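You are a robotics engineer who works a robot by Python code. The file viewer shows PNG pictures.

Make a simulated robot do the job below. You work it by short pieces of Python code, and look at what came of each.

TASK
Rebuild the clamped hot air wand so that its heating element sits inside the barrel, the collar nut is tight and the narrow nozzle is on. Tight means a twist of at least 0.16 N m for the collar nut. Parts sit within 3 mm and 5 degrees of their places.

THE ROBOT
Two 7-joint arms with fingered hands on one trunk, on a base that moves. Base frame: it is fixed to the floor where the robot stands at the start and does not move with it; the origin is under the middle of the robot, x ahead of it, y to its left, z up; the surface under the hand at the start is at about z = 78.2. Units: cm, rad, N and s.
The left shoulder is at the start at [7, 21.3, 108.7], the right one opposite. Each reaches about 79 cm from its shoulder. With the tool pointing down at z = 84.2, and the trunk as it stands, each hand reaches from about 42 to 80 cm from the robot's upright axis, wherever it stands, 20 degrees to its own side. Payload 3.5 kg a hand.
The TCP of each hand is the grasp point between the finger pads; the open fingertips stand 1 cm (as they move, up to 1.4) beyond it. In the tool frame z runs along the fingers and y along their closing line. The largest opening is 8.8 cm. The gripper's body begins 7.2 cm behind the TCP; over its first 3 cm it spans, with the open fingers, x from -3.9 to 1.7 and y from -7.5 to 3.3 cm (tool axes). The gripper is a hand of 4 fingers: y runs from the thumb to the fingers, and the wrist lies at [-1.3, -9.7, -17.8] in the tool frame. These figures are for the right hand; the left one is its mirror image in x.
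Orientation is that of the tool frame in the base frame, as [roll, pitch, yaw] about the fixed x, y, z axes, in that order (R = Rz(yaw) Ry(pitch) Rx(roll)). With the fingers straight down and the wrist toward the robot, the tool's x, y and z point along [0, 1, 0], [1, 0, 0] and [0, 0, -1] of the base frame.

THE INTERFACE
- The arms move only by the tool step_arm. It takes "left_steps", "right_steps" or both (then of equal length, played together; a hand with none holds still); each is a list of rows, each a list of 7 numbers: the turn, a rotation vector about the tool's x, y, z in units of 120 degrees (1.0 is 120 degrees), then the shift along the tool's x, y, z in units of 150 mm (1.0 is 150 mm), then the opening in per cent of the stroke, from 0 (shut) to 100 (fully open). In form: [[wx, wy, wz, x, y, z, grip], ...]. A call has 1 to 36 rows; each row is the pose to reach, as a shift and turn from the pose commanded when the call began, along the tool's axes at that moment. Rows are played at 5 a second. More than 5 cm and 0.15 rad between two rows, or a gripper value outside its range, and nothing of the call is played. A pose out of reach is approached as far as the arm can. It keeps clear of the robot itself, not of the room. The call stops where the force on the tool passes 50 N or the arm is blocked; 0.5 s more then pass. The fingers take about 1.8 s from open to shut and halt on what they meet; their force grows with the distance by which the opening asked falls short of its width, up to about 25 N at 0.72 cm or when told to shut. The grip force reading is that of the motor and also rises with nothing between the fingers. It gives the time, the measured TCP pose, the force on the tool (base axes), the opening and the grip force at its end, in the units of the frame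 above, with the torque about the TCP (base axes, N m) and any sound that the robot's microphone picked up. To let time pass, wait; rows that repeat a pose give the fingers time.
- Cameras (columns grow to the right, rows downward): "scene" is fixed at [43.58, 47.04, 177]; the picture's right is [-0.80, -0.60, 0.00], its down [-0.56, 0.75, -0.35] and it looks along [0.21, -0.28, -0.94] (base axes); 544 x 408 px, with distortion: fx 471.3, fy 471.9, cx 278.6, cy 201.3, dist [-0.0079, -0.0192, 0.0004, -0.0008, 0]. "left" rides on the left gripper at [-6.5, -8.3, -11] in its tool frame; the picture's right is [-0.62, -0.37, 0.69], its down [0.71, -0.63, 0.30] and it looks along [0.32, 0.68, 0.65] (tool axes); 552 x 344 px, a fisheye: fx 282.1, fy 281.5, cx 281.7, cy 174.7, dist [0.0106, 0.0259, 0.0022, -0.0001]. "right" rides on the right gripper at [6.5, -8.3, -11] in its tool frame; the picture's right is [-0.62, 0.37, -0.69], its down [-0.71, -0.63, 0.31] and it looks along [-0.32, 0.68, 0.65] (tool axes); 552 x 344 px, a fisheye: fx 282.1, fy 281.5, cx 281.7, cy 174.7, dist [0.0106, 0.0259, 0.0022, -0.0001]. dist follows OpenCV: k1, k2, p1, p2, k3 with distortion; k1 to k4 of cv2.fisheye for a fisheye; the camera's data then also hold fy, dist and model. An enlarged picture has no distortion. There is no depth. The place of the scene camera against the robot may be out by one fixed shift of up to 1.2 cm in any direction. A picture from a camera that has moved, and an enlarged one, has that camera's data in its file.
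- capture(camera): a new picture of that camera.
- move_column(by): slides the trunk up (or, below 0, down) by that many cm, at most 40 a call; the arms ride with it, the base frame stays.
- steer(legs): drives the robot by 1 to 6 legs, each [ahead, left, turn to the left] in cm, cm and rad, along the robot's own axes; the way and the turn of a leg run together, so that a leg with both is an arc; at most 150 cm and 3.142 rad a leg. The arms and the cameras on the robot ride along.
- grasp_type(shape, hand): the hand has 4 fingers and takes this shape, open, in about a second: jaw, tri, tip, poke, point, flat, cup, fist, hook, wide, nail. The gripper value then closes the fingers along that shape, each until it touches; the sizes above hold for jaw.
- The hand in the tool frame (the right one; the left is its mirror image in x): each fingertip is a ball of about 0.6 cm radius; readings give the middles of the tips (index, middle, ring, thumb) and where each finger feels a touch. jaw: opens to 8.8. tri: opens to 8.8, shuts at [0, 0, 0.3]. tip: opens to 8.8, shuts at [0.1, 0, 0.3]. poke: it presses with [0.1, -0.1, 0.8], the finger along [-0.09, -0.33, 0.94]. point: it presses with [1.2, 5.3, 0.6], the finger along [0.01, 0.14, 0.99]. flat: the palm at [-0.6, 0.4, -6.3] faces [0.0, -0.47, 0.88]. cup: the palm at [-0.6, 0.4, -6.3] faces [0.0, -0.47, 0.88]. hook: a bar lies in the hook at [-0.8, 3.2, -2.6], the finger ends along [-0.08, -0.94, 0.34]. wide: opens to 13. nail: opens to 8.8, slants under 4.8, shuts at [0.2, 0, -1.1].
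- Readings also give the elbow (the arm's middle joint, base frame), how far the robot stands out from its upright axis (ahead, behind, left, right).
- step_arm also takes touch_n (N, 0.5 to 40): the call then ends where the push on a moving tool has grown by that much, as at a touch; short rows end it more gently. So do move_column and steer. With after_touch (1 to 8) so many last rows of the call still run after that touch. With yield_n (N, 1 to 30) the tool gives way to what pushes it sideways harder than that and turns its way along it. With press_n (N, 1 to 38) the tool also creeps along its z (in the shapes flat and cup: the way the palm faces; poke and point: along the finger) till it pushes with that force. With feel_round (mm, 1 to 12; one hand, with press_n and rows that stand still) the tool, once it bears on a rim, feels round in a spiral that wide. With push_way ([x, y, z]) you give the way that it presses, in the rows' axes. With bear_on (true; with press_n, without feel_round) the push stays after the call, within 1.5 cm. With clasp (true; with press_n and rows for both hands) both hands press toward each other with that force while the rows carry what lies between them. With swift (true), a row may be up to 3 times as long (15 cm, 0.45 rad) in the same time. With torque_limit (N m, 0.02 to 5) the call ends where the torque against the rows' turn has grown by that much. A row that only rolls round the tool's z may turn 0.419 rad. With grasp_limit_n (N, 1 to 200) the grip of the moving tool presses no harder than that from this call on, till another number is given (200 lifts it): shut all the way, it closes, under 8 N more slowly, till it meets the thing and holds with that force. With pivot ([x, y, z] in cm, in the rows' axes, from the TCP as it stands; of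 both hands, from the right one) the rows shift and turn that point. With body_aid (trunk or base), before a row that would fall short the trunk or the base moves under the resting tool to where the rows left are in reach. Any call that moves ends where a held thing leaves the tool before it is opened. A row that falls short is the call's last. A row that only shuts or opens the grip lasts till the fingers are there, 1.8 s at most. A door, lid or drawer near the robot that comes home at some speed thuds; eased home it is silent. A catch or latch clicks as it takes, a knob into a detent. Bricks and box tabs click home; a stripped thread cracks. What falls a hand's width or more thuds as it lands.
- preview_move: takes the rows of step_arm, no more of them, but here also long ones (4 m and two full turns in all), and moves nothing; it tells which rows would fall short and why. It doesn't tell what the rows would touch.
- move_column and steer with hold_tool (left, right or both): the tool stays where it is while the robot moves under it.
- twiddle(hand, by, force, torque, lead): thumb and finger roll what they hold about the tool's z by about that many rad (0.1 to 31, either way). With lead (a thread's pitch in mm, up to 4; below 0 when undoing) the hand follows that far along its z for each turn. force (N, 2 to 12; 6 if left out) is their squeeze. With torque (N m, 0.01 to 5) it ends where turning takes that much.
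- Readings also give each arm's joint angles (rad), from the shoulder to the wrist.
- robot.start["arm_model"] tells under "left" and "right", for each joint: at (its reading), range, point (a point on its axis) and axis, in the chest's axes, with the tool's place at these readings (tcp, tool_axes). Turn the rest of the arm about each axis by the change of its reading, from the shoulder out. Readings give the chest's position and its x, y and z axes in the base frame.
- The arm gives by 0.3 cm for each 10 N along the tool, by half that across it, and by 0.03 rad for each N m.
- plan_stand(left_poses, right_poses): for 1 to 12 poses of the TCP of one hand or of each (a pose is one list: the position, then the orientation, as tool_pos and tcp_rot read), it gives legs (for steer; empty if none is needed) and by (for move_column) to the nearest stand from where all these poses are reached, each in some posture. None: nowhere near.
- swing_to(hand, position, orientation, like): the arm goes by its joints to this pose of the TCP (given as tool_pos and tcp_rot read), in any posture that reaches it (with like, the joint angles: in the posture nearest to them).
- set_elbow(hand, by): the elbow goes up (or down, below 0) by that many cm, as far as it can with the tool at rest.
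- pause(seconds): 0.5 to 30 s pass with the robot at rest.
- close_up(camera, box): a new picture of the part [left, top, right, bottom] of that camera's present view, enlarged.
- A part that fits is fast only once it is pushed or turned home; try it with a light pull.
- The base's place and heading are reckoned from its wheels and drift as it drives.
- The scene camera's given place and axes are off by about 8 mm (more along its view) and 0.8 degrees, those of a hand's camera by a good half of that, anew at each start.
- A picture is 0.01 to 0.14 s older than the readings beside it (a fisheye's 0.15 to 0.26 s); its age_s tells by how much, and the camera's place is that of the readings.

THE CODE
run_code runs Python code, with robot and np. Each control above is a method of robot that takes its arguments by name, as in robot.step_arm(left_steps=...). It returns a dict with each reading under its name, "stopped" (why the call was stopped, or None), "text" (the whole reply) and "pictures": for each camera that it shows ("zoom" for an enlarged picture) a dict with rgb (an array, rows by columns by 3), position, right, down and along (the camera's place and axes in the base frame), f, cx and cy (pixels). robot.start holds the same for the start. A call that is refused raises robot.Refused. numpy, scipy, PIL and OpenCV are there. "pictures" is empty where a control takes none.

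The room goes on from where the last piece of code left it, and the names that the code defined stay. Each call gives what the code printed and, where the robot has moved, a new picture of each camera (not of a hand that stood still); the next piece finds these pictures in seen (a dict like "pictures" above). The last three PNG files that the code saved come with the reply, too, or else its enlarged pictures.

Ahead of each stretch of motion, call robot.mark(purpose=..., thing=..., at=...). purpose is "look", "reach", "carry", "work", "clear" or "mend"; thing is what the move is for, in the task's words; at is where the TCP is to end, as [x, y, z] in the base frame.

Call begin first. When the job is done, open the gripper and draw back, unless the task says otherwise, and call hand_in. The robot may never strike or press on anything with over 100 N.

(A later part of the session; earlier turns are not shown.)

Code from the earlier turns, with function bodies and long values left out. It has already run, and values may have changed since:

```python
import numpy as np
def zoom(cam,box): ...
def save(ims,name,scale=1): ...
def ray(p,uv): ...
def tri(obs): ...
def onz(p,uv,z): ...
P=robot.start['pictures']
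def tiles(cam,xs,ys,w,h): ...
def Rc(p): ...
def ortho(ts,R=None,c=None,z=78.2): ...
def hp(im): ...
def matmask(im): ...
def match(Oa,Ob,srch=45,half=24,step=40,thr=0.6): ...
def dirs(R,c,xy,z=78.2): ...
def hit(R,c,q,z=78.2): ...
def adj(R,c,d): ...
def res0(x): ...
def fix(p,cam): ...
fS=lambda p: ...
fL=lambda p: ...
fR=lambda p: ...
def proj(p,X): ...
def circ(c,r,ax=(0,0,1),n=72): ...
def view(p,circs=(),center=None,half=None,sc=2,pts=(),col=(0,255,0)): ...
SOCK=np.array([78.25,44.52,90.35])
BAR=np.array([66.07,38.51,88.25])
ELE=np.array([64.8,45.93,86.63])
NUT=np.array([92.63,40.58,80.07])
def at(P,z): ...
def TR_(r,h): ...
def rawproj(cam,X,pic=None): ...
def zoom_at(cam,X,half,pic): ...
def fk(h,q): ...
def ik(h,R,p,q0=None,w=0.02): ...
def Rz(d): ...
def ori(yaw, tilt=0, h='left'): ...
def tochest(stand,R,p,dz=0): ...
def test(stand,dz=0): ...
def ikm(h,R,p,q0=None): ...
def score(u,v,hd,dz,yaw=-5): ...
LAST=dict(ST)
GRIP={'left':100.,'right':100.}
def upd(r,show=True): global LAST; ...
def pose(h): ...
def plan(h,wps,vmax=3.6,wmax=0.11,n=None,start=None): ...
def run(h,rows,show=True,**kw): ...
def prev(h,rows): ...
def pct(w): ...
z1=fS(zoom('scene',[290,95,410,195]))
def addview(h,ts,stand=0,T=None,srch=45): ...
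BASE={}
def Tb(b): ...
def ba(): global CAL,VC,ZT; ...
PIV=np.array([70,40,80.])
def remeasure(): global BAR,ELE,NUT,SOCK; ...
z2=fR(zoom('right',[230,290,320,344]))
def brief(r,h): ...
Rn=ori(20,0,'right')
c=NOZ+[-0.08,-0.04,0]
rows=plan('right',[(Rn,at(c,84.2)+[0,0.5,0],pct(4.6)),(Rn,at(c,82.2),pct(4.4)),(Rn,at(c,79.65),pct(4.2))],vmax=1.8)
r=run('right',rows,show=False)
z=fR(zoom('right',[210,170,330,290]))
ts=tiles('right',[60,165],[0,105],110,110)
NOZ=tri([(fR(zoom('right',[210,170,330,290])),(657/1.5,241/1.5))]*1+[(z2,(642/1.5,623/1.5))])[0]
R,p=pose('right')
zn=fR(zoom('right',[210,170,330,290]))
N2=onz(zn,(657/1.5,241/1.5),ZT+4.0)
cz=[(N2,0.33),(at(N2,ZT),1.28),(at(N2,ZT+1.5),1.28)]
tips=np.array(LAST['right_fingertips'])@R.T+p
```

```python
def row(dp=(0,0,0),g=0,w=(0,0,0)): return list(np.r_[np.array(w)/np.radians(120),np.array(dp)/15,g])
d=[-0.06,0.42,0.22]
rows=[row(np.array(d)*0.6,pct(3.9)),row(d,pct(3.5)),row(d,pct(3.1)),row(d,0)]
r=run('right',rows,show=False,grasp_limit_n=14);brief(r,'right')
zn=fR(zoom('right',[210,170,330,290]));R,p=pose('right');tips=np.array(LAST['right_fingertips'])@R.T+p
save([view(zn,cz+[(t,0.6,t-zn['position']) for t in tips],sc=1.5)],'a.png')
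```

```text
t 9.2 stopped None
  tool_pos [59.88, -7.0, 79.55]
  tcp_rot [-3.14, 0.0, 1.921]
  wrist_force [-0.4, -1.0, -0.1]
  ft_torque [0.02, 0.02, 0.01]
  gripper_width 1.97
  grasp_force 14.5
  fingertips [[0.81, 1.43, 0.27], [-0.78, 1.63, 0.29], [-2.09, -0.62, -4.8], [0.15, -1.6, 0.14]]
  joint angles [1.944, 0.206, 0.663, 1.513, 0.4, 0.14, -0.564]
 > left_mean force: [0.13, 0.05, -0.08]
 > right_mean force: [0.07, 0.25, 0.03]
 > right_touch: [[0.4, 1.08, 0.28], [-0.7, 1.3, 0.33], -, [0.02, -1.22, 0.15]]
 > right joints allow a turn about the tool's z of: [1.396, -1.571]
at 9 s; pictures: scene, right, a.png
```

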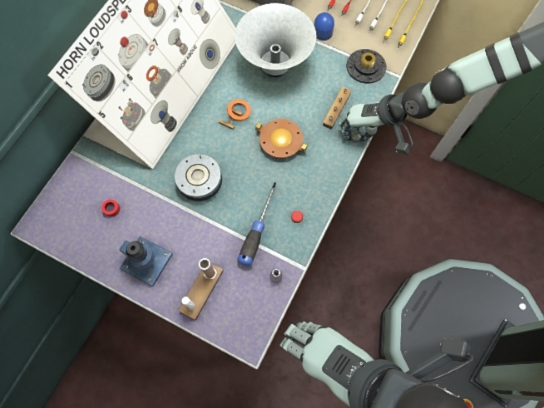

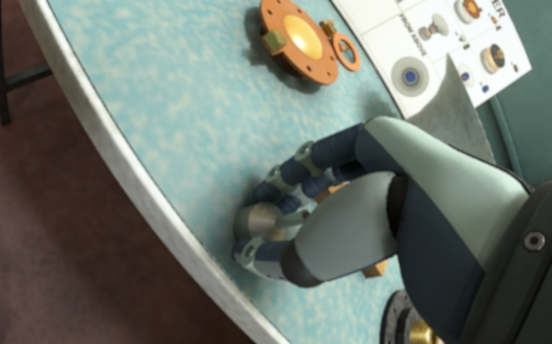

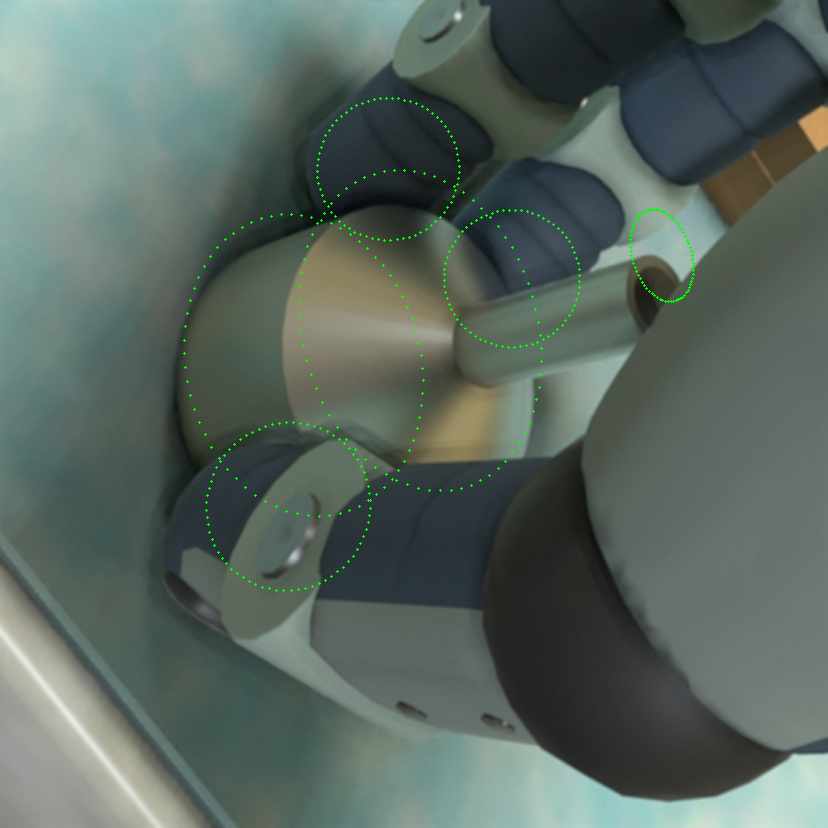

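```python
def circle3(T):
    T=np.array(T,float);A=2*(T[1:,:2]-T[0,:2]);b=(T[1:,:2]**2).sum(1)-(T[0,:2]**2).sum();c=np.linalg.solve(A,b);return c,np.linalg.norm(T[0,:2]-c)
print(circle3([[0.4, 1.08, 0.28], [-0.7, 1.3, 0.33],[0.02, -1.22, 0.15]]))
NOZ_GRASP=dict(pose=pose('right'),pic=zoom('right',[210,170,330,290]))
STAND=np.array([25.4,16.8,17.])
R,p=pose('right')
wr=[(R,p+[0,0,3.5],0),(ori(45,0,'right'),np.array([55.5,-12,93]),0),(ori(65,0,'right'),np.array([51,-19,100.]),0)]
eL=Rz(-STAND[2])@(at(ELE,99)-[STAND[0],STAND[1],0]);print(eL)
wl=[(ori(-17),eL+[0.5,1.0,0],100)]
rr=plan('right',wr);rl=plan('left',wl);n=max(len(rr),len(rl));rr=plan('right',wr,n=n);rl=plan('left',wl,n=n)
tl=lambda rows:[[float(a) for a in x] for x in rows]
pv=robot.preview_move(left_steps=tl(rl),right_steps=tl(rr));print(n,pv['text'])
```

```text
(array([-0.38,  0.03]), np.float64(1.311162362230002))
[46.2  16.26 99.  ]
12 every row is in reach
left fingertips at the last pose, as now bent (base frame): [[51.1, 15.3, 98.8], [51.6, 16.6, 98.7], [52.0, 17.9, 99.0], [41.8, 18.7, 98.9]]
right fingertips at the last pose, as now bent (base frame): [[51.0, -17.5, 99.6], [52.6, -18.0, 99.6], [52.8, -20.5, 104.7], [50.4, -20.5, 99.7]]
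at 9 s; pictures: scene, 092_zoom.png
```

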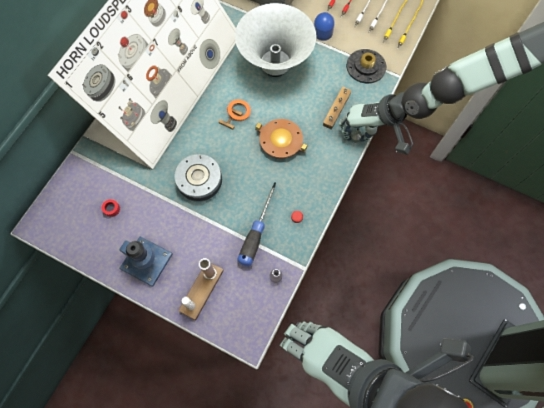

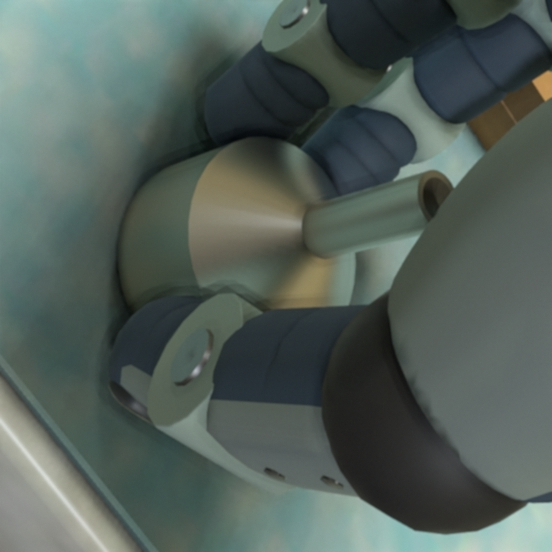

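```python
wl=[(ori(-20),eL+[0.5,1.0,0],100)];rl=plan('left',wl,n=n)
robot.mark(purpose='carry',thing='narrow nozzle',at=[51,-19,100])
r=upd(robot.step_arm(left_steps=tl(rl),right_steps=tl(rr)))
```

```text
time_s: 12.8
left_tool_pos: [46.61, 17.26, 99.08]
left_tcp_rot: [3.142, 0.0, 1.224]
left_wrist_force: [0.2, -0.1, -0.4]
left_ft_torque: [-0.01, 0.01, 0.02]
left_gripper_width: 8.75
left_grasp_force: 0.1
left_shape: jaw
left_fingertips: [[-0.5, 4.85, 0.24], [0.92, 4.94, 0.35], [2.26, 4.99, 0.06], [0.01, -4.94, 0.09]]
left_joint angles: [2.869, -0.262, -0.325, 2.197, -0.623, -0.082, -0.234]
left_elbow: [17.47, 14.45, 135.77]
right_tool_pos: [51.24, -18.98, 99.84]
right_tcp_rot: [3.14, 0.001, 2.705]
right_wrist_force: [-0.6, 0.4, -0.6]
right_ft_torque: [0.02, 0.0, 0.01]
right_gripper_width: 1.84
right_grasp_force: 13.8
right_shape: tri
right_fingertips: [[0.68, 1.27, 0.41], [-0.69, 1.62, 0.33], [-2.1, -0.34, -5.41], [0.0, -1.56, 0.19]]
right_touch: [[0.4, 1.13, 0.3], [-0.7, 1.36, 0.24], -, [-0.04, -1.16, 0.18]]
right_joint angles: [2.569, 0.665, 0.471, 1.73, 0.271, -0.702, -1.361]
right_elbow: [22.21, -38.45, 127.53]
left joints allow a turn about the tool's z of: [1.92, -0.175]
right joints allow a turn about the tool's z of: [2.793, -2.967]
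trunk travel left (down, up): [-65.0, 19.0]
robot x, y, heading: [0.2, -0.27, -0.0]
stands out: [55.8, 26.5, 27.7, 46.2]
chest position: [0.31, -0.05, 108.71]
chest axes: [[1.0, 0.0, -0.0027], [0.0, 1.0, 0.0007], [0.0027, -0.0007, 1.0]]
at 13 s; pictures: scene, right, left
```

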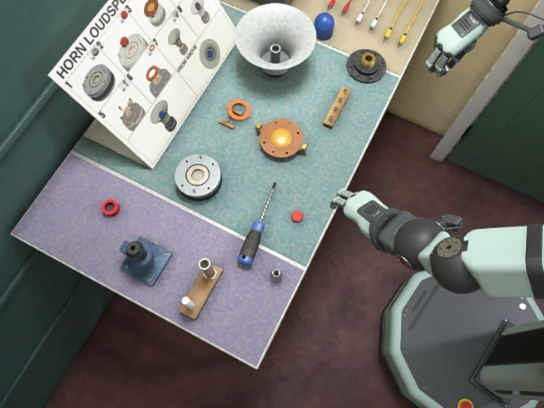

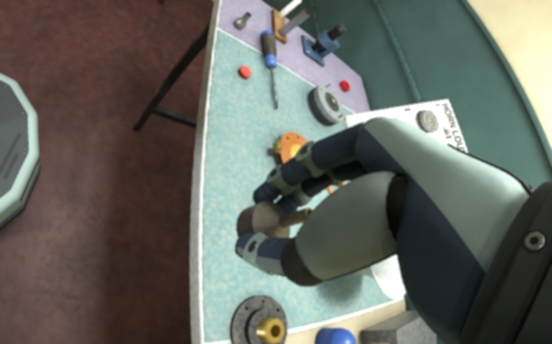

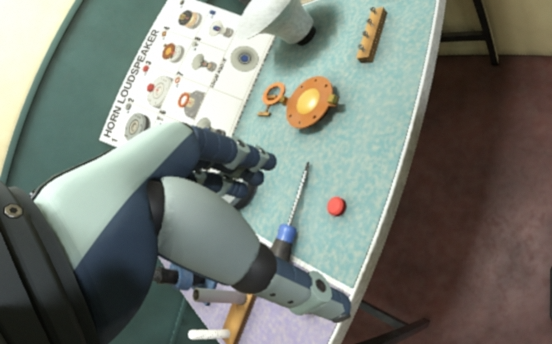

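```python
print('leg',onz(fR(seen['right']),(137,129),0),onz(fL(seen['left']),(428,321),0),onz(fL(seen['left']),(496,63),0))
ts=tiles('left',[230,330],[0,100,200],110,110)+[zoom('left',[180,250,340,344])];addview('left',ts)
ts=tiles('right',[195,285],[0,80,160,240],95,95);addview('right',ts)
ba();remeasure()
zn=zoom('right',[210,170,330,290]);save([NOZ_GRASP['pic'],zn],'a.png')
```

```text
leg [54.05 43.61  0.  ] [52.71 43.76  0.  ] [ 72.49 -63.53   0.  ]
matches 246 median shift [0.13 0.2 ]
matches 173 median shift [ 0.11 -0.18]
scene [-0.19  0.58 -0.44] [-0.03 -0.27  0.4 ] sd [0.04 0.03 0.06] [0.09 0.1  0.15]
left [ 0.22 -0.06  0.17] [-0.2   0.19  0.51] sd [0.06 0.05 0.06] [0.1  0.06 0.1 ]
right [ 0.17 -0.19  0.36] [0.32 0.28 0.55] sd [0.06 0.04 0.05] [0.09 0.06 0.09]
table 78.31 base []
view res [[-0.   -0.03 -0.04 -0.03  0.01 -0.05]
 [-0.07  0.04 -0.12 -0.02 -0.01 -0.02]
 [-0.06 -0.04 -0.07  0.02 -0.    0.05]
 [ 0.02  0.    0.03  0.04  0.01 -0.06]
 [ 0.01  0.02  0.05  0.03 -0.01  0.05]
 [ 0.12 -0.01  0.18 -0.03  0.    0.04]]
SOCK [78.54 44.34 90.5 ] BAR [66.37 38.39 88.39] ELE [65.18 45.79 86.59] NUT [92.85 40.4  80.27] NOZ0 [59.85  2.02 82.48]
at 13 s; pictures: a.png
```

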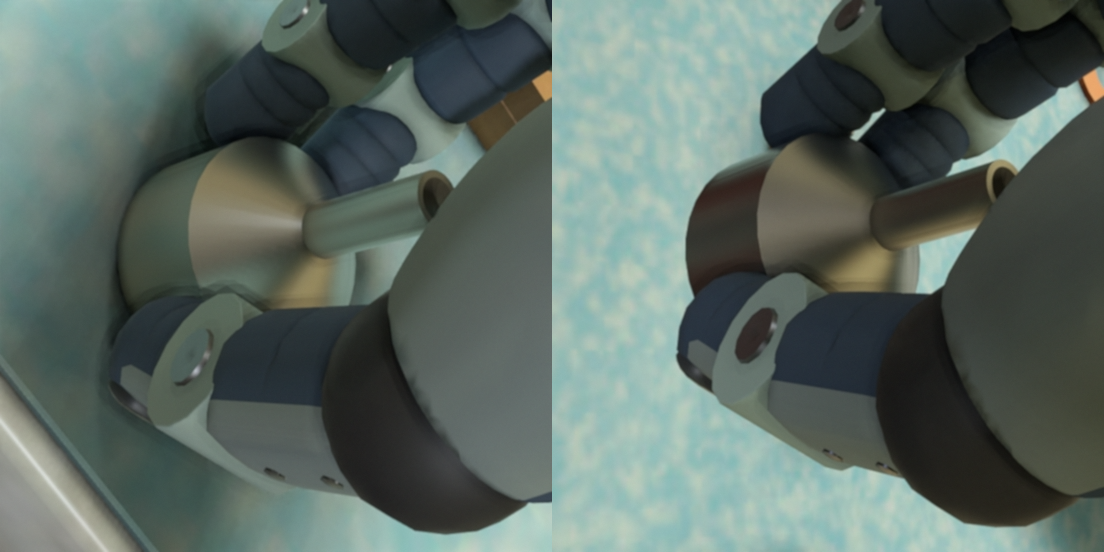

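```python
th=np.radians(STAND[2]);M=np.array([[np.sin(th),-(1-np.cos(th))],[1-np.cos(th),np.sin(th)]])/th
al=np.linalg.solve(M,STAND[:2]-[0.2,-0.27]);print(al)
robot.mark(purpose='reach',thing='heating element',at=[float(ELE[0]),float(ELE[1]),84.0])
r=upd(robot.steer(legs=[[float(al[0]),float(al[1]),float(th)]]))
r=upd(robot.grasp_type(shape='tri',hand='left'),False);brief(r,'left')
```

```text
[27.55 13.21]
time_s: 15.4
left_tool_pos: [63.89, 47.8, 98.86]
left_tcp_rot: [-3.139, 0.0, 1.529]
left_wrist_force: [0.5, -0.2, 0.3]
left_ft_torque: [0.01, -0.03, -0.01]
left_gripper_width: 8.75
left_grasp_force: 0.0
left_shape: jaw
left_fingertips: [[-0.5, 4.85, 0.24], [0.92, 4.94, 0.35], [2.26, 4.99, 0.06], [0.01, -4.94, 0.09]]
left_joint angles: [2.866, -0.262, -0.323, 2.196, -0.623, -0.08, -0.234]
left_elbow: [36.86, 36.4, 135.62]
right_tool_pos: [79.14, 14.66, 99.82]
right_tcp_rot: [3.139, 0.001, 3.011]
right_wrist_force: [0.3, 0.7, -0.5]
right_ft_torque: [-0.04, -0.01, 0.02]
right_gripper_width: 1.84
right_grasp_force: 13.3
right_shape: tri
right_fingertips: [[0.68, 1.27, 0.41], [-0.69, 1.62, 0.33], [-2.1, -0.34, -5.41], [0.0, -1.56, 0.19]]
right_touch: [[0.35, 1.14, 0.29], [-0.67, 1.23, 0.29], -, [-0.04, -1.15, 0.15]]
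right_joint angles: [2.569, 0.665, 0.471, 1.731, 0.271, -0.7, -1.361]
right_elbow: [57.19, -12.81, 127.47]
trunk travel left (down, up): [-65.0, 19.0]
robot x, y, heading: [24.61, 17.12, 0.305]
stands out: [55.9, 26.5, 27.7, 46.2]
chest position: [24.95, 17.3, 108.68]
chest axes: [[0.9535, 0.3013, -0.0036], [-0.3013, 0.9535, 0.0004], [0.0036, 0.0007, 1.0]]
t 16.4 stopped None
  tool_pos [63.75, 47.73, 99.0]
  tcp_rot [-3.141, 0.0, 1.529]
  wrist_force [0.5, -0.7, 0.5]
  ft_torque [-0.02, 0.0, -0.01]
  gripper_width 8.65
  grasp_force 0.0
  fingertips [[-0.75, 4.89, 0.2], [0.71, 5.0, 0.24], [2.14, -0.64, -4.28], [0.01, -4.94, 0.09]]
  joint angles [2.866, -0.262, -0.323, 2.196, -0.623, -0.08, -0.234]
 > right_touch: [[0.38, 1.15, 0.35], [-0.68, 1.33, 0.28], -, [-0.1, -1.13, 0.19]]
at 16 s; pictures: scene, right, left
```

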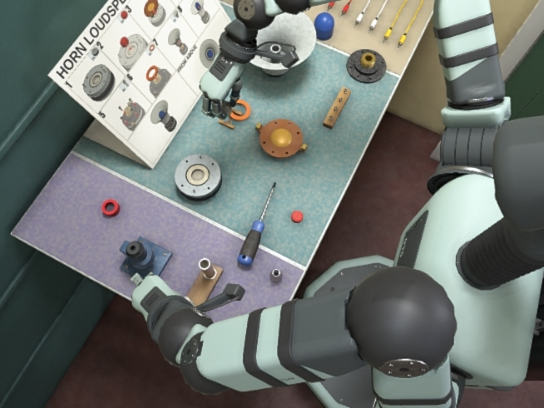

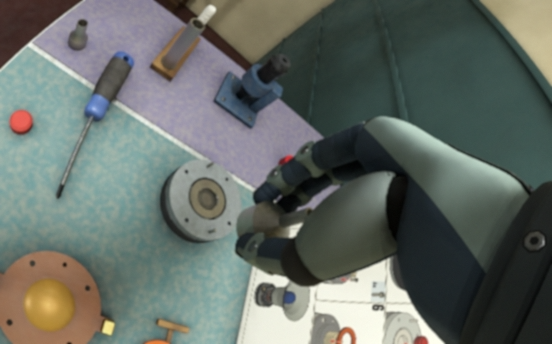

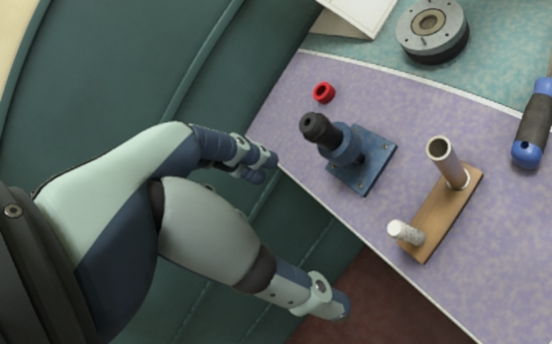

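```python
tsL=tiles('left',[270,365,455],[30,120,210],97,97);addview('left',tsL,stand=1,srch=55)
tsR=tiles('right',[10,110,210],[0,100],105,105)+tiles('right',[90],[200],130,130);addview('right',tsR,stand=1,srch=55)
ba();remeasure()
def toB(X):
    Rb,t=Tb(BASE[1]);return Rb.T@(np.array(X)-PIV-t)+PIV
def sceneB(p):
    q=fS(p);Rb,t=Tb(BASE[1])
    q.update(position=toB(q['position']),right=Rb.T@q['right'],down=Rb.T@q['down'],along=Rb.T@q['along']);return q
sock,bar,ele,nut=[toB(X) for X in (SOCK,BAR,ELE,NUT)];print(sock,bar,ele,nut)
zl1=fL(zoom_at('left',sock,30,seen['left']));zl2=fL(zoom_at('left',at(ele,83.5),32,seen['left']));zl3=fL(zoom_at('left',at(bar,84.5),38,seen['left']))
zr1=fR(zoom_at('right',sock,25,seen['right']));zr2=fR(zoom_at('right',at(bar,84),40,seen['right']))
CC=[(sock,1.25),(sock,0.5),(sock-[0,0,1.2],1.7),(ele,0.72),(at(ele,79.5),0.72),(bar,1.05),(bar,0.85),(at(bar,79.5),1.28)]
save([view(z,CC,sc=1) for z in (zl1,zl2,zl3)],'a.png');save([view(z,CC,sc=1.5) for z in (zr1,zr2)],'b.png')
```

```text
matches 92 median shift [-0.23  0.36]
matches 156 median shift [-0.3   0.44]
scene [-0.19  0.59 -0.45] [-0.01 -0.28  0.4 ] sd [0.03 0.03 0.06] [0.09 0.08 0.15]
left [ 0.24 -0.07  0.17] [-0.18  0.16  0.47] sd [0.06 0.04 0.06] [0.1  0.06 0.09]
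right [ 0.16 -0.2   0.35] [0.33 0.31 0.56] sd [0.06 0.04 0.05] [0.09 0.05 0.09]
table 78.31 base [(array([-0.02, -0.02, -0.28]), array([ 0.3, -0.3, -0. ]))]
view res [[-0.03 -0.01 -0.04 -0.03  0.02 -0.04]
 [-0.05  0.06 -0.12 -0.01 -0.01 -0.02]
 [-0.04 -0.03 -0.07  0.02 -0.    0.05]
 [ 0.03  0.01  0.03  0.04  0.   -0.07]
 [-0.01  0.04  0.04  0.03 -0.01  0.08]
 [ 0.14 -0.    0.18 -0.05  0.    0.02]
 [ 0.05 -0.03  0.01  0.   -0.01 -0.03]
 [-0.07 -0.04 -0.    0.    0.01  0.03]]
SOCK [78.52 44.31 90.51] BAR [66.36 38.35 88.41] ELE [65.16 45.75 86.63] NUT [92.82 40.36 80.29] NOZ0 [59.83  1.99 82.45]
[78.2  44.65 90.52] [66.06 38.63 88.41] [64.83 46.03 86.64] [92.52 40.77 80.28]
at 16 s; pictures: a.png, b.png
```

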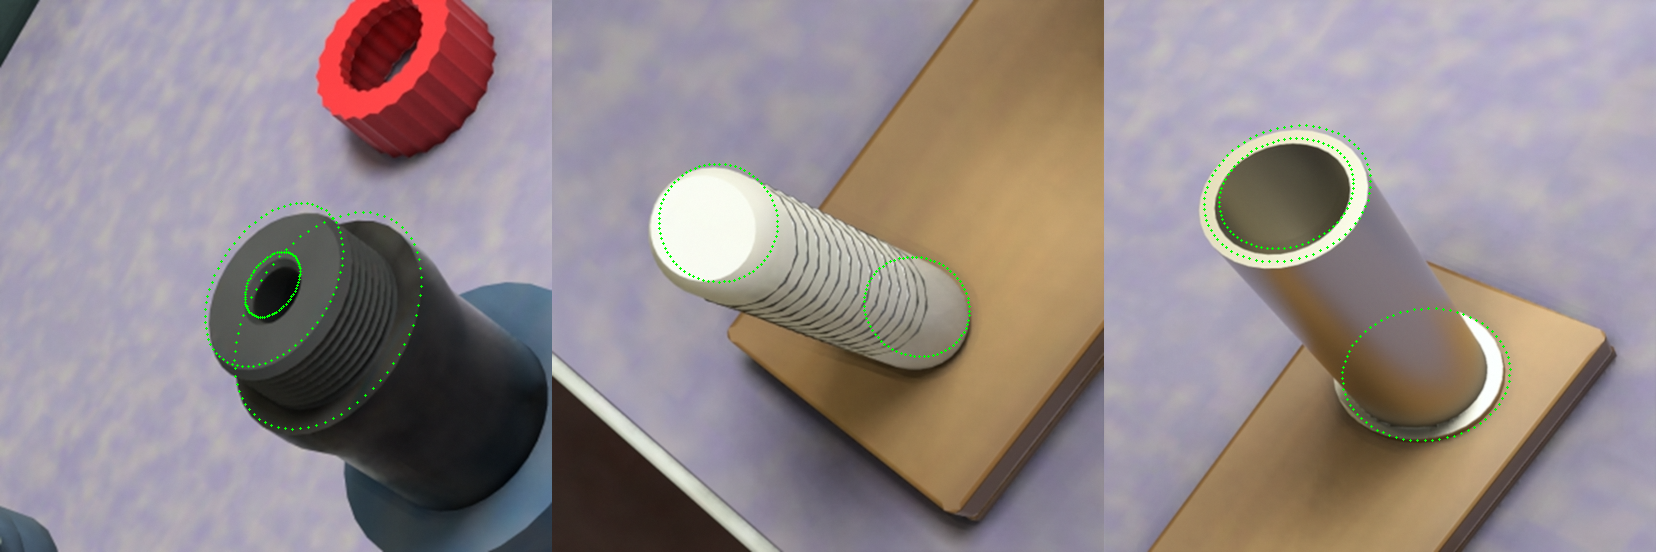

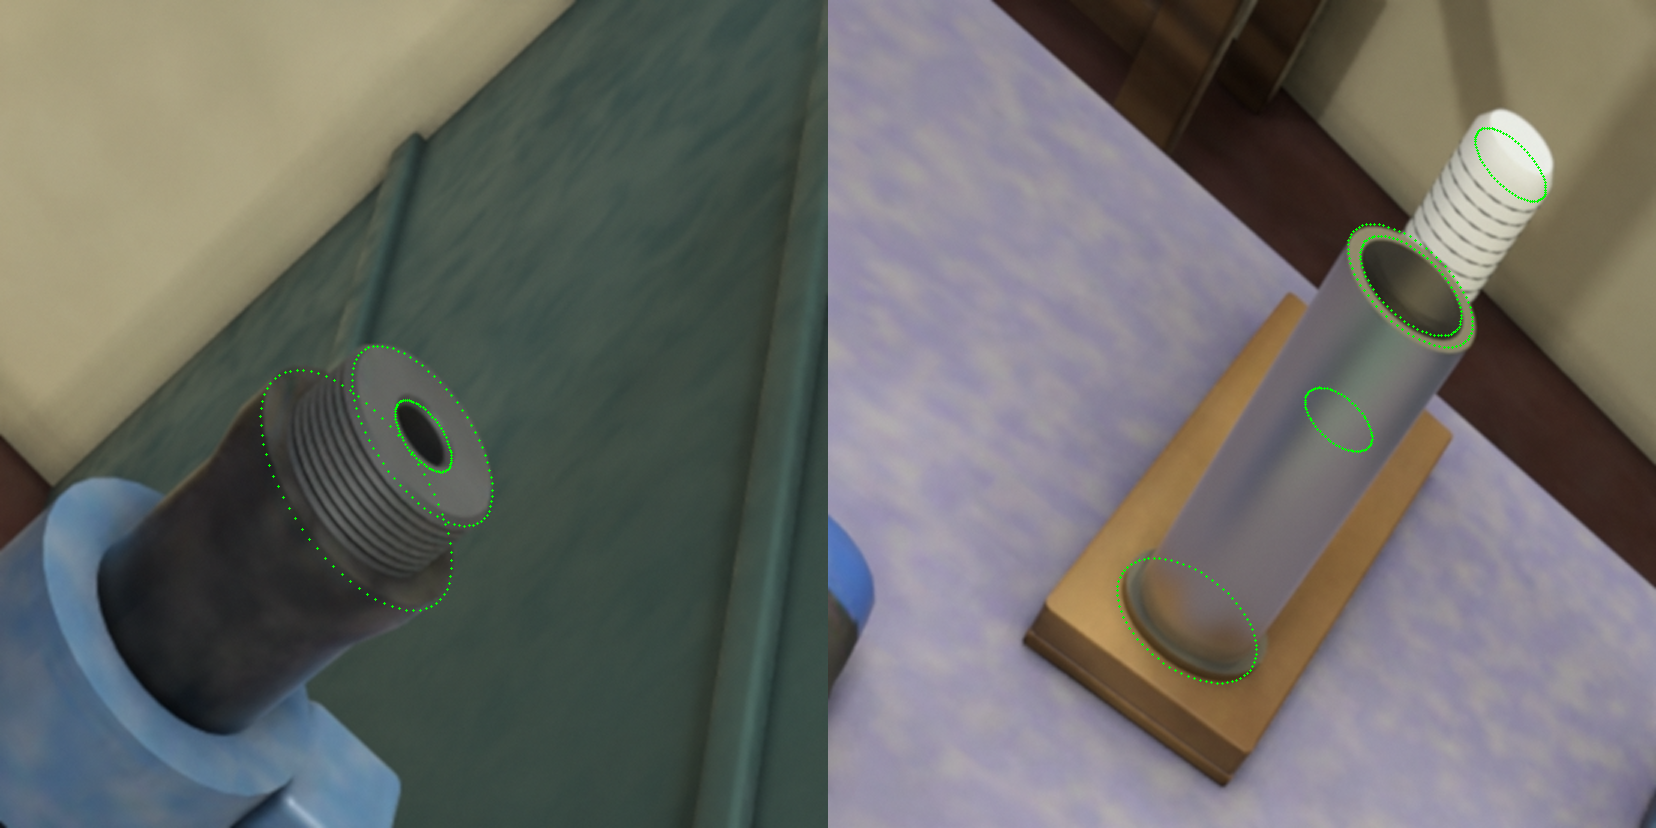

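```python
e2=tri([(zl2,(156,231)),(zr2,((1522-828)/1.5,143/1.5))]);print(e2)
s2=tri([(zl1,(275,290)),(zr1,(423/1.5,436/1.5))]);print(s2)
b2=tri([(zl3,(1284-1104,198)),(zr2,((1412-828)/1.5,289/1.5))]);print(b2)
ele=(e2[0]+at(ele,e2[0][2]))/2;sock=(sock+s2[0])/2;bar=(bar+b2[0])/2;print(ele,sock,bar)
RL=ori(-3)
robot.mark(purpose='reach',thing='heating element',at=[float(ele[0]),float(ele[1]),84.4])
GRIP['left']=100
rows=plan('left',[(RL,at(ele,90),pct(4.6)),(RL,at(ele,84.4),pct(3.6))],vmax=2.4)
print(len(rows));r=run('left',rows,show=False);brief(r,'left')
R,p=pose('left');tips=np.array(LAST['left_fingertips'])@R.T+p
z=fL(zoom('left',[225,150,385,310]));CE=[(ele,0.55),(at(ele,ele[2]-0.4),0.76),(at(ele,79.55),0.76)]
save([view(z,CE+[(t,0.6,t-z['position']) for t in tips],sc=1.5),view(fR(zoom_at('right',at(ele,85),30,r['pictures'].get('right',seen['right']))),CE,sc=1.5)],'a.png')
```

```text
(array([64.72, 46.13, 87.02]), [0.06, 0.06])
(array([78.19, 44.7 , 90.45]), [0.04, 0.04])
(array([66.07, 38.68, 88.32]), [0.02, 0.02])
[64.78 46.08 87.02] [78.2  44.67 90.48] [66.07 38.65 88.37]
9
t 18.6 stopped None
  tool_pos [64.74, 46.11, 84.23]
  tcp_rot [-3.139, 0.001, 1.521]
  wrist_force [0.1, -0.5, -0.9]
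  ft_torque [0.01, 0.02, -0.03]
  gripper_width 3.5
  grasp_force 0.1
  fingertips [[-0.89, 2.31, 0.43], [0.69, 2.34, 0.26], [2.09, -0.49, -4.71], [-0.06, -2.41, 0.2]]
  joint angles [2.445, -0.145, -0.133, 2.196, -0.405, 0.361, -0.326]
 > right_touch: [[0.37, 1.11, 0.29], [-0.67, 1.32, 0.29], -, [-0.1, -1.18, 0.22]]
 > left joints allow a turn about the tool's z of: [3.316, -0.175]
at 19 s; pictures: scene, left, a.png
```

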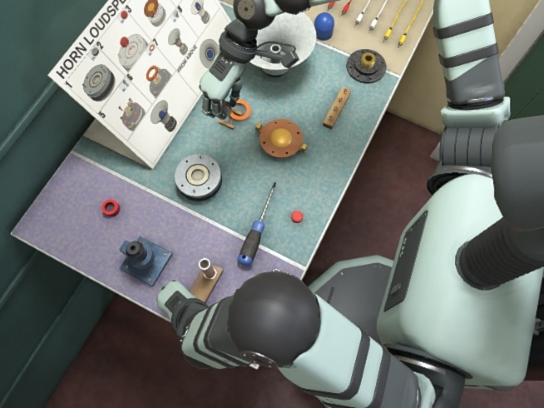

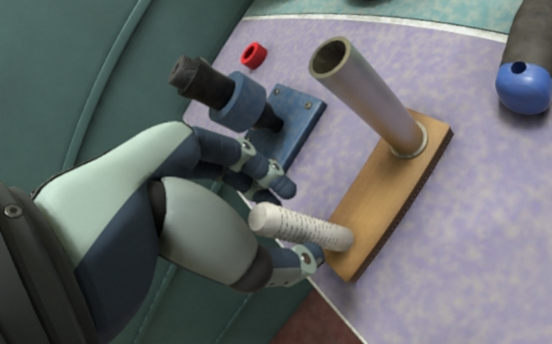

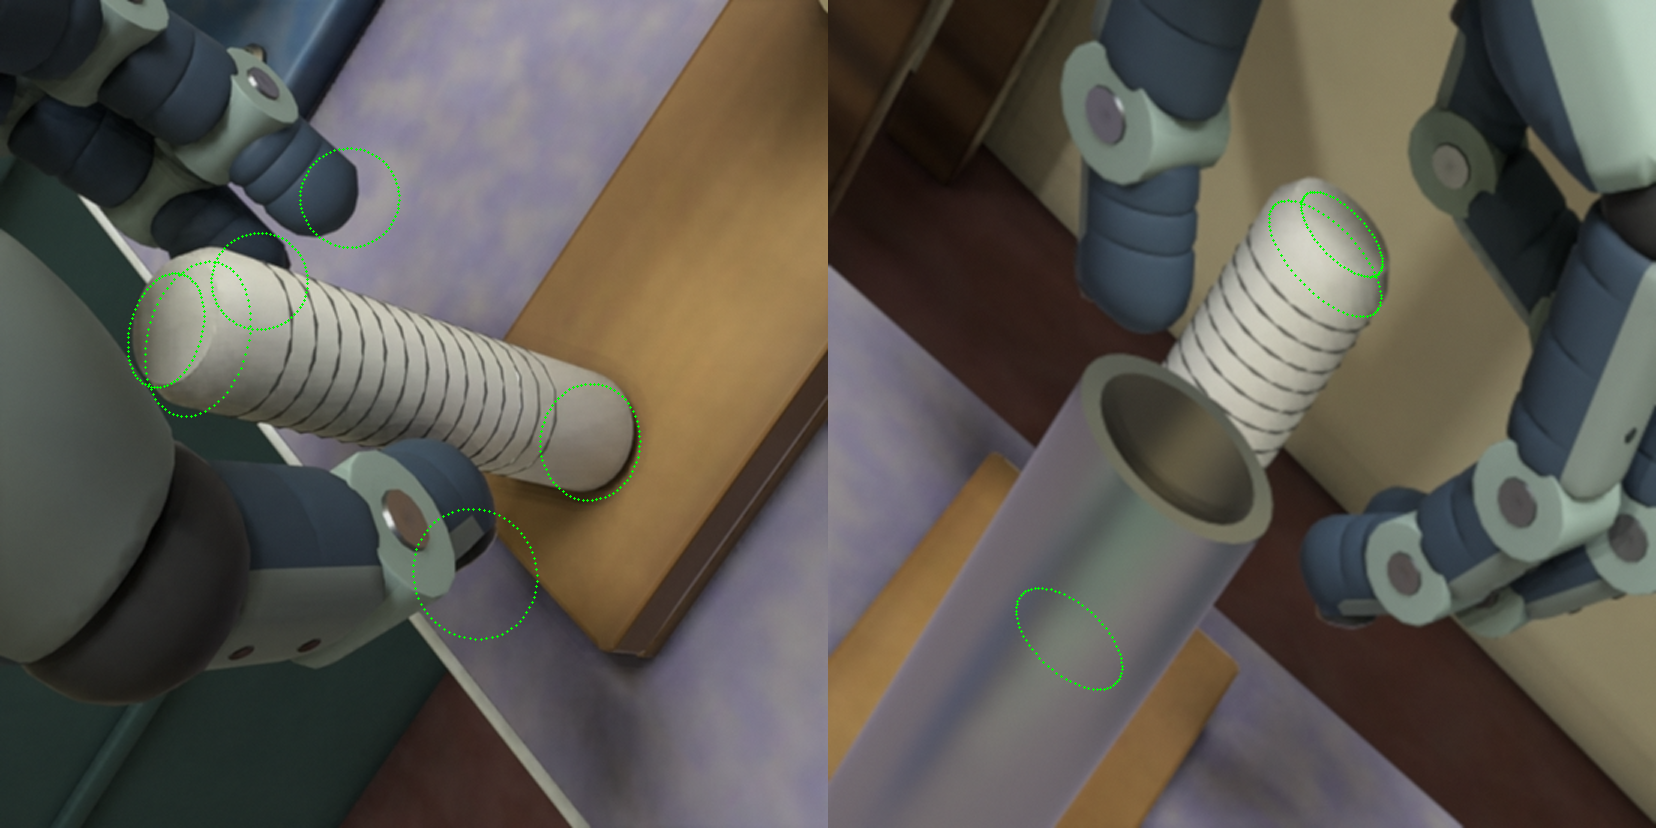

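```python
r=upd(robot.capture(camera='left'),False);print(r['text'])
R,p=pose('left');tips=np.array(LAST['left_fingertips'])@R.T+p
zA=fL(zoom('left',[225,150,385,310]));zB=fR(zoom_at('right',at(ele,85),32,seen['right']))
print(zA['f'],zB['f'])
save([view(z,[(t,0.6,t-z['position']) for t in tips],sc=1.5) for z in (zA,zB)],'a.png')
```

```text
taken
Traceback (most recent call last):
  File "code25", line 3, in <module>
    R,p=pose('left');tips=np.array(LAST['left_fingertips'])@R.T+p
        ~~~~^^^^^^^^
  File "code12", line 9, in pose
    def pose(h): return TR_(LAST,h)
                        ~~~^^^^^^^^
  File "code9", line 2, in TR_
    def TR_(r,h): return Rot.from_euler('xyz',r[h+'_tcp_rot']).as_matrix(),np.array(r[h+'_tool_pos'],float)
                                              ~^^^^^^^^^^^^^^
KeyError: 'left_tcp_rot'
at 19 s; pictures: none, as the robot has not moved
```

```python
print(r.keys())
LAST={'left_tool_pos':[64.74, 46.11, 84.23],'left_tcp_rot':[-3.139, 0.001, 1.521],'left_fingertips':[[-0.89, 2.31, 0.43], [0.69, 2.34, 0.26], [2.09, -0.49, -4.71], [-0.06, -2.41, 0.2]]}
R,p=pose('left');tips=np.array(LAST['left_fingertips'])@R.T+p
zA=fL(zoom('left',[225,150,385,310]));zB=fR(zoom_at('right',at(ele,85),32,seen['right']))
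print(zA['f'],zB['f'],R.T@(zA['position']-p))
save([view(z,[(t,0.6,t-z['position']) for t in tips],sc=1.5) for z in (zA,zB)],'a.png')
```

```text
dict_keys(['stopped', 'text', 'taken', 'pictures'])
867.7 1886.3 [ -6.21  -7.71 -10.69]
at 19 s; pictures: a.png
```

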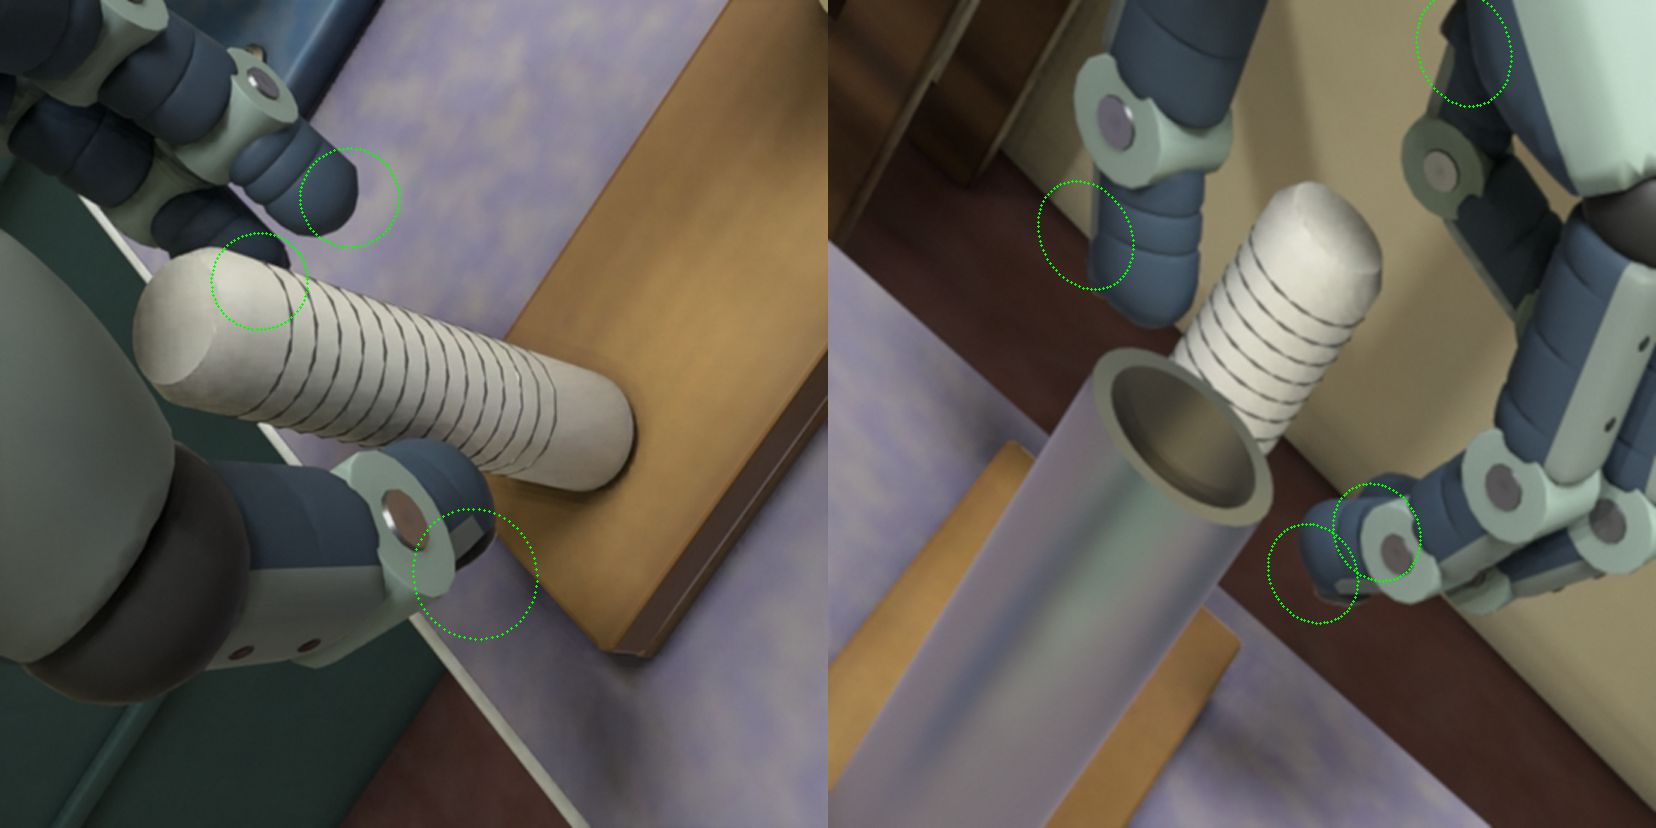

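```python
for nm,a,b in [('thumb',(435,497),(1147,275)),('index',(308,187),(1348,548)),('ele top',(174,328),(1340,228))]:
    X,e=tri([(zA,(a[0]/1.5,a[1]/1.5)),(zB,((b[0]-828)/1.5,b[1]/1.5))]);print(nm,R.T@(X-p),e,X)
pv=robot.preview_move(left_steps=[[0,0,0,0,0,0,float(GRIP['left'])]]);print(pv.keys(),pv['text'])
print(tips)
```

```text
thumb [-0.14 -1.6  -0.09] [0.11, 0.11] [63.13 46.05 84.32]
index [-0.74  2.42 -0.15] [0.04, 0.04] [67.12 45.25 84.38]
ele top [-0.09 -0.01 -2.83] [0.08, 0.08] [64.73 46.03 87.06]
dict_keys(['stopped', 'text', 'every row is in reach', 'left fingertips at the last pose, as now bent (base frame)', 'pictures']) every row is in reach
left fingertips at the last pose, as now bent (base frame): [[67.1, 45.1, 84.0], [67.2, 46.6, 84.1], [64.5, 48.2, 89.0], [62.5, 46.2, 84.1]]
[[67.   45.11 83.79]
 [67.11 46.68 83.96]
 [64.37 48.23 88.94]
 [62.33 46.17 84.04]]
at 19 s; pictures: scene
```

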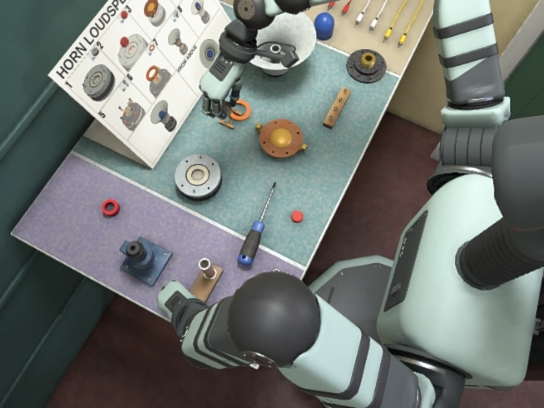

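```python
def upd(r,show=True):
    global LAST
    if 'left_tool_pos' in r: LAST=r
    if show: print(r['text'])
    return r
r=run('left',[row(g=pct(2.6)),row(g=0)],show=False,grasp_limit_n=14);brief(r,'left')
R,p=pose('left');tips=np.array(LAST['left_fingertips'])@R.T+p
zA=fL(zoom('left',[225,150,385,310]));zB=fR(zoom_at('right',at(ele,85),32,seen['right']))
save([view(z,CE+[(t,0.6,t-z['position']) for t in tips],sc=1.5) for z in (zA,zB)],'a.png')
```

```text
t 20.4 stopped None
  tool_pos [64.76, 46.15, 84.27]
  tcp_rot [-3.139, 0.001, 1.521]
  wrist_force [0.4, 0.0, 0.0]
  ft_torque [0.02, 0.02, 0.02]
  gripper_width 1.0
  grasp_force 7.6
  fingertips [[-0.71, 0.89, 0.28], [0.71, 0.81, 0.32], [2.1, -0.52, -4.51], [-0.02, -1.51, 0.28]]
  joint angles [2.447, -0.143, -0.134, 2.196, -0.405, 0.36, -0.326]
 > left_mean force: [0.1, -0.2, 0.19]
 > left_touch: [[-0.63, 0.47, 0.29], [0.39, 0.45, 0.29], -, [-0.02, -0.98, 0.35]]
 > right_mean force: [0.22, -0.01, -0.03]
 > right_touch: [[0.56, 0.92, 0.34], [-0.83, 1.38, 0.36], -, [-0.15, -1.19, 0.16]]
 > left joints allow a turn about the tool's z of: [3.316, -0.175]
at 20 s; pictures: scene, left, a.png
```

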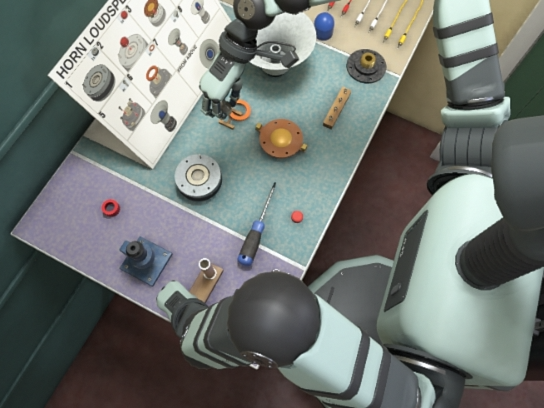

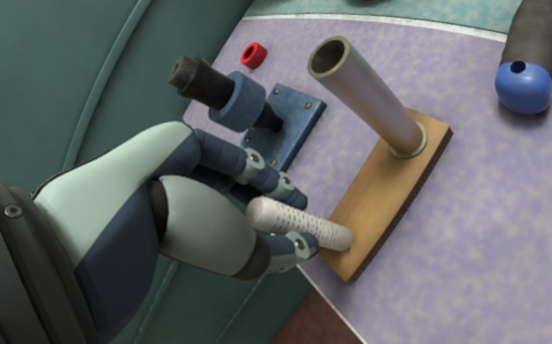

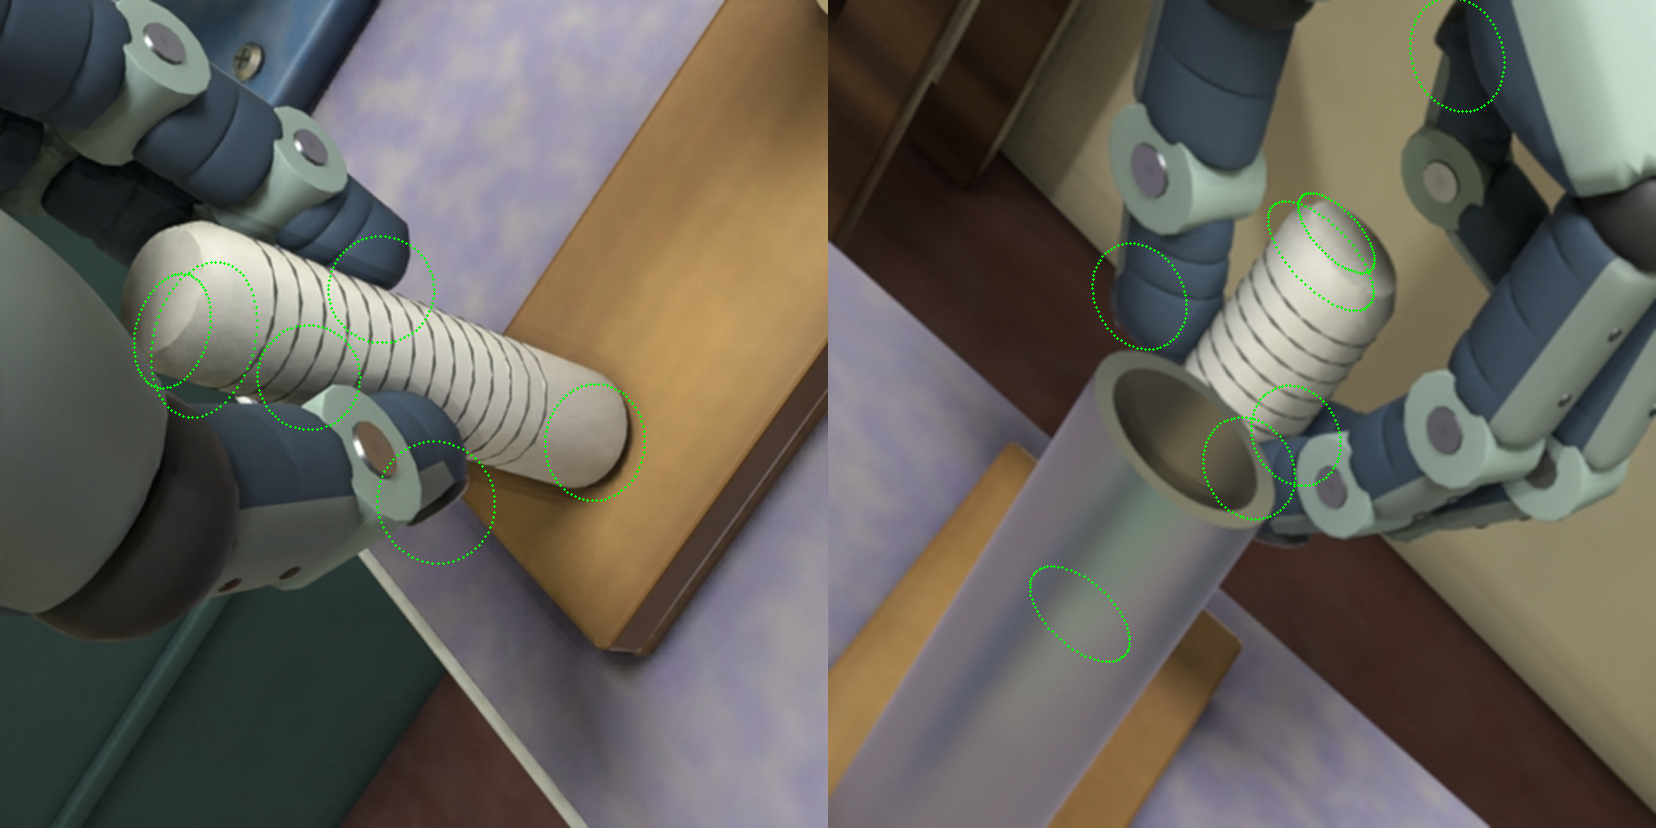

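```python
robot.mark(purpose='carry',thing='heating element',at=[float(sock[0]),float(sock[1]),95.2])
R,p=pose('left');GRIP['left']=0
rows=plan('left',[(R,p+[0,0,4.5],0)],vmax=1.2)
r=run('left',rows,show=False);brief(r,'left')
R,p=pose('left');tips=np.array(LAST['left_fingertips'])@R.T+p
zA=fL(zoom('left',[235,165,385,285]));zB=fR(zoom_at('right',p+[0,0,-1.5],36,seen['right']))
save([view(z,[],sc=1.5) for z in (zA,zB)],'a.png')
```

```text
t 22.1 stopped None
  tool_pos [64.78, 46.18, 88.78]
  tcp_rot [-3.139, 0.002, 1.521]
  wrist_force [0.0, 0.0, 0.1]
  ft_torque [0.0, 0.03, 0.0]
  gripper_width 0.59
  grasp_force 11.3
  fingertips [[-0.94, 0.78, 0.43], [0.7, 0.68, 0.25], [2.11, -0.46, -5.48], [-0.05, -1.21, 0.19]]
  joint angles [2.599, -0.148, -0.14, 2.22, -0.41, 0.232, -0.304]
 > left_touch: [[-0.56, 0.55, 0.42], [0.38, 0.39, 0.41], -, [-0.1, -0.93, 0.34]]
 > right_touch: [[0.51, 0.95, 0.33], [-0.8, 1.22, 0.27], -, [-0.06, -1.13, 0.19]]
 > left joints allow a turn about the tool's z of: [3.316, -0.175]
at 22 s; pictures: scene, left, a.png
```

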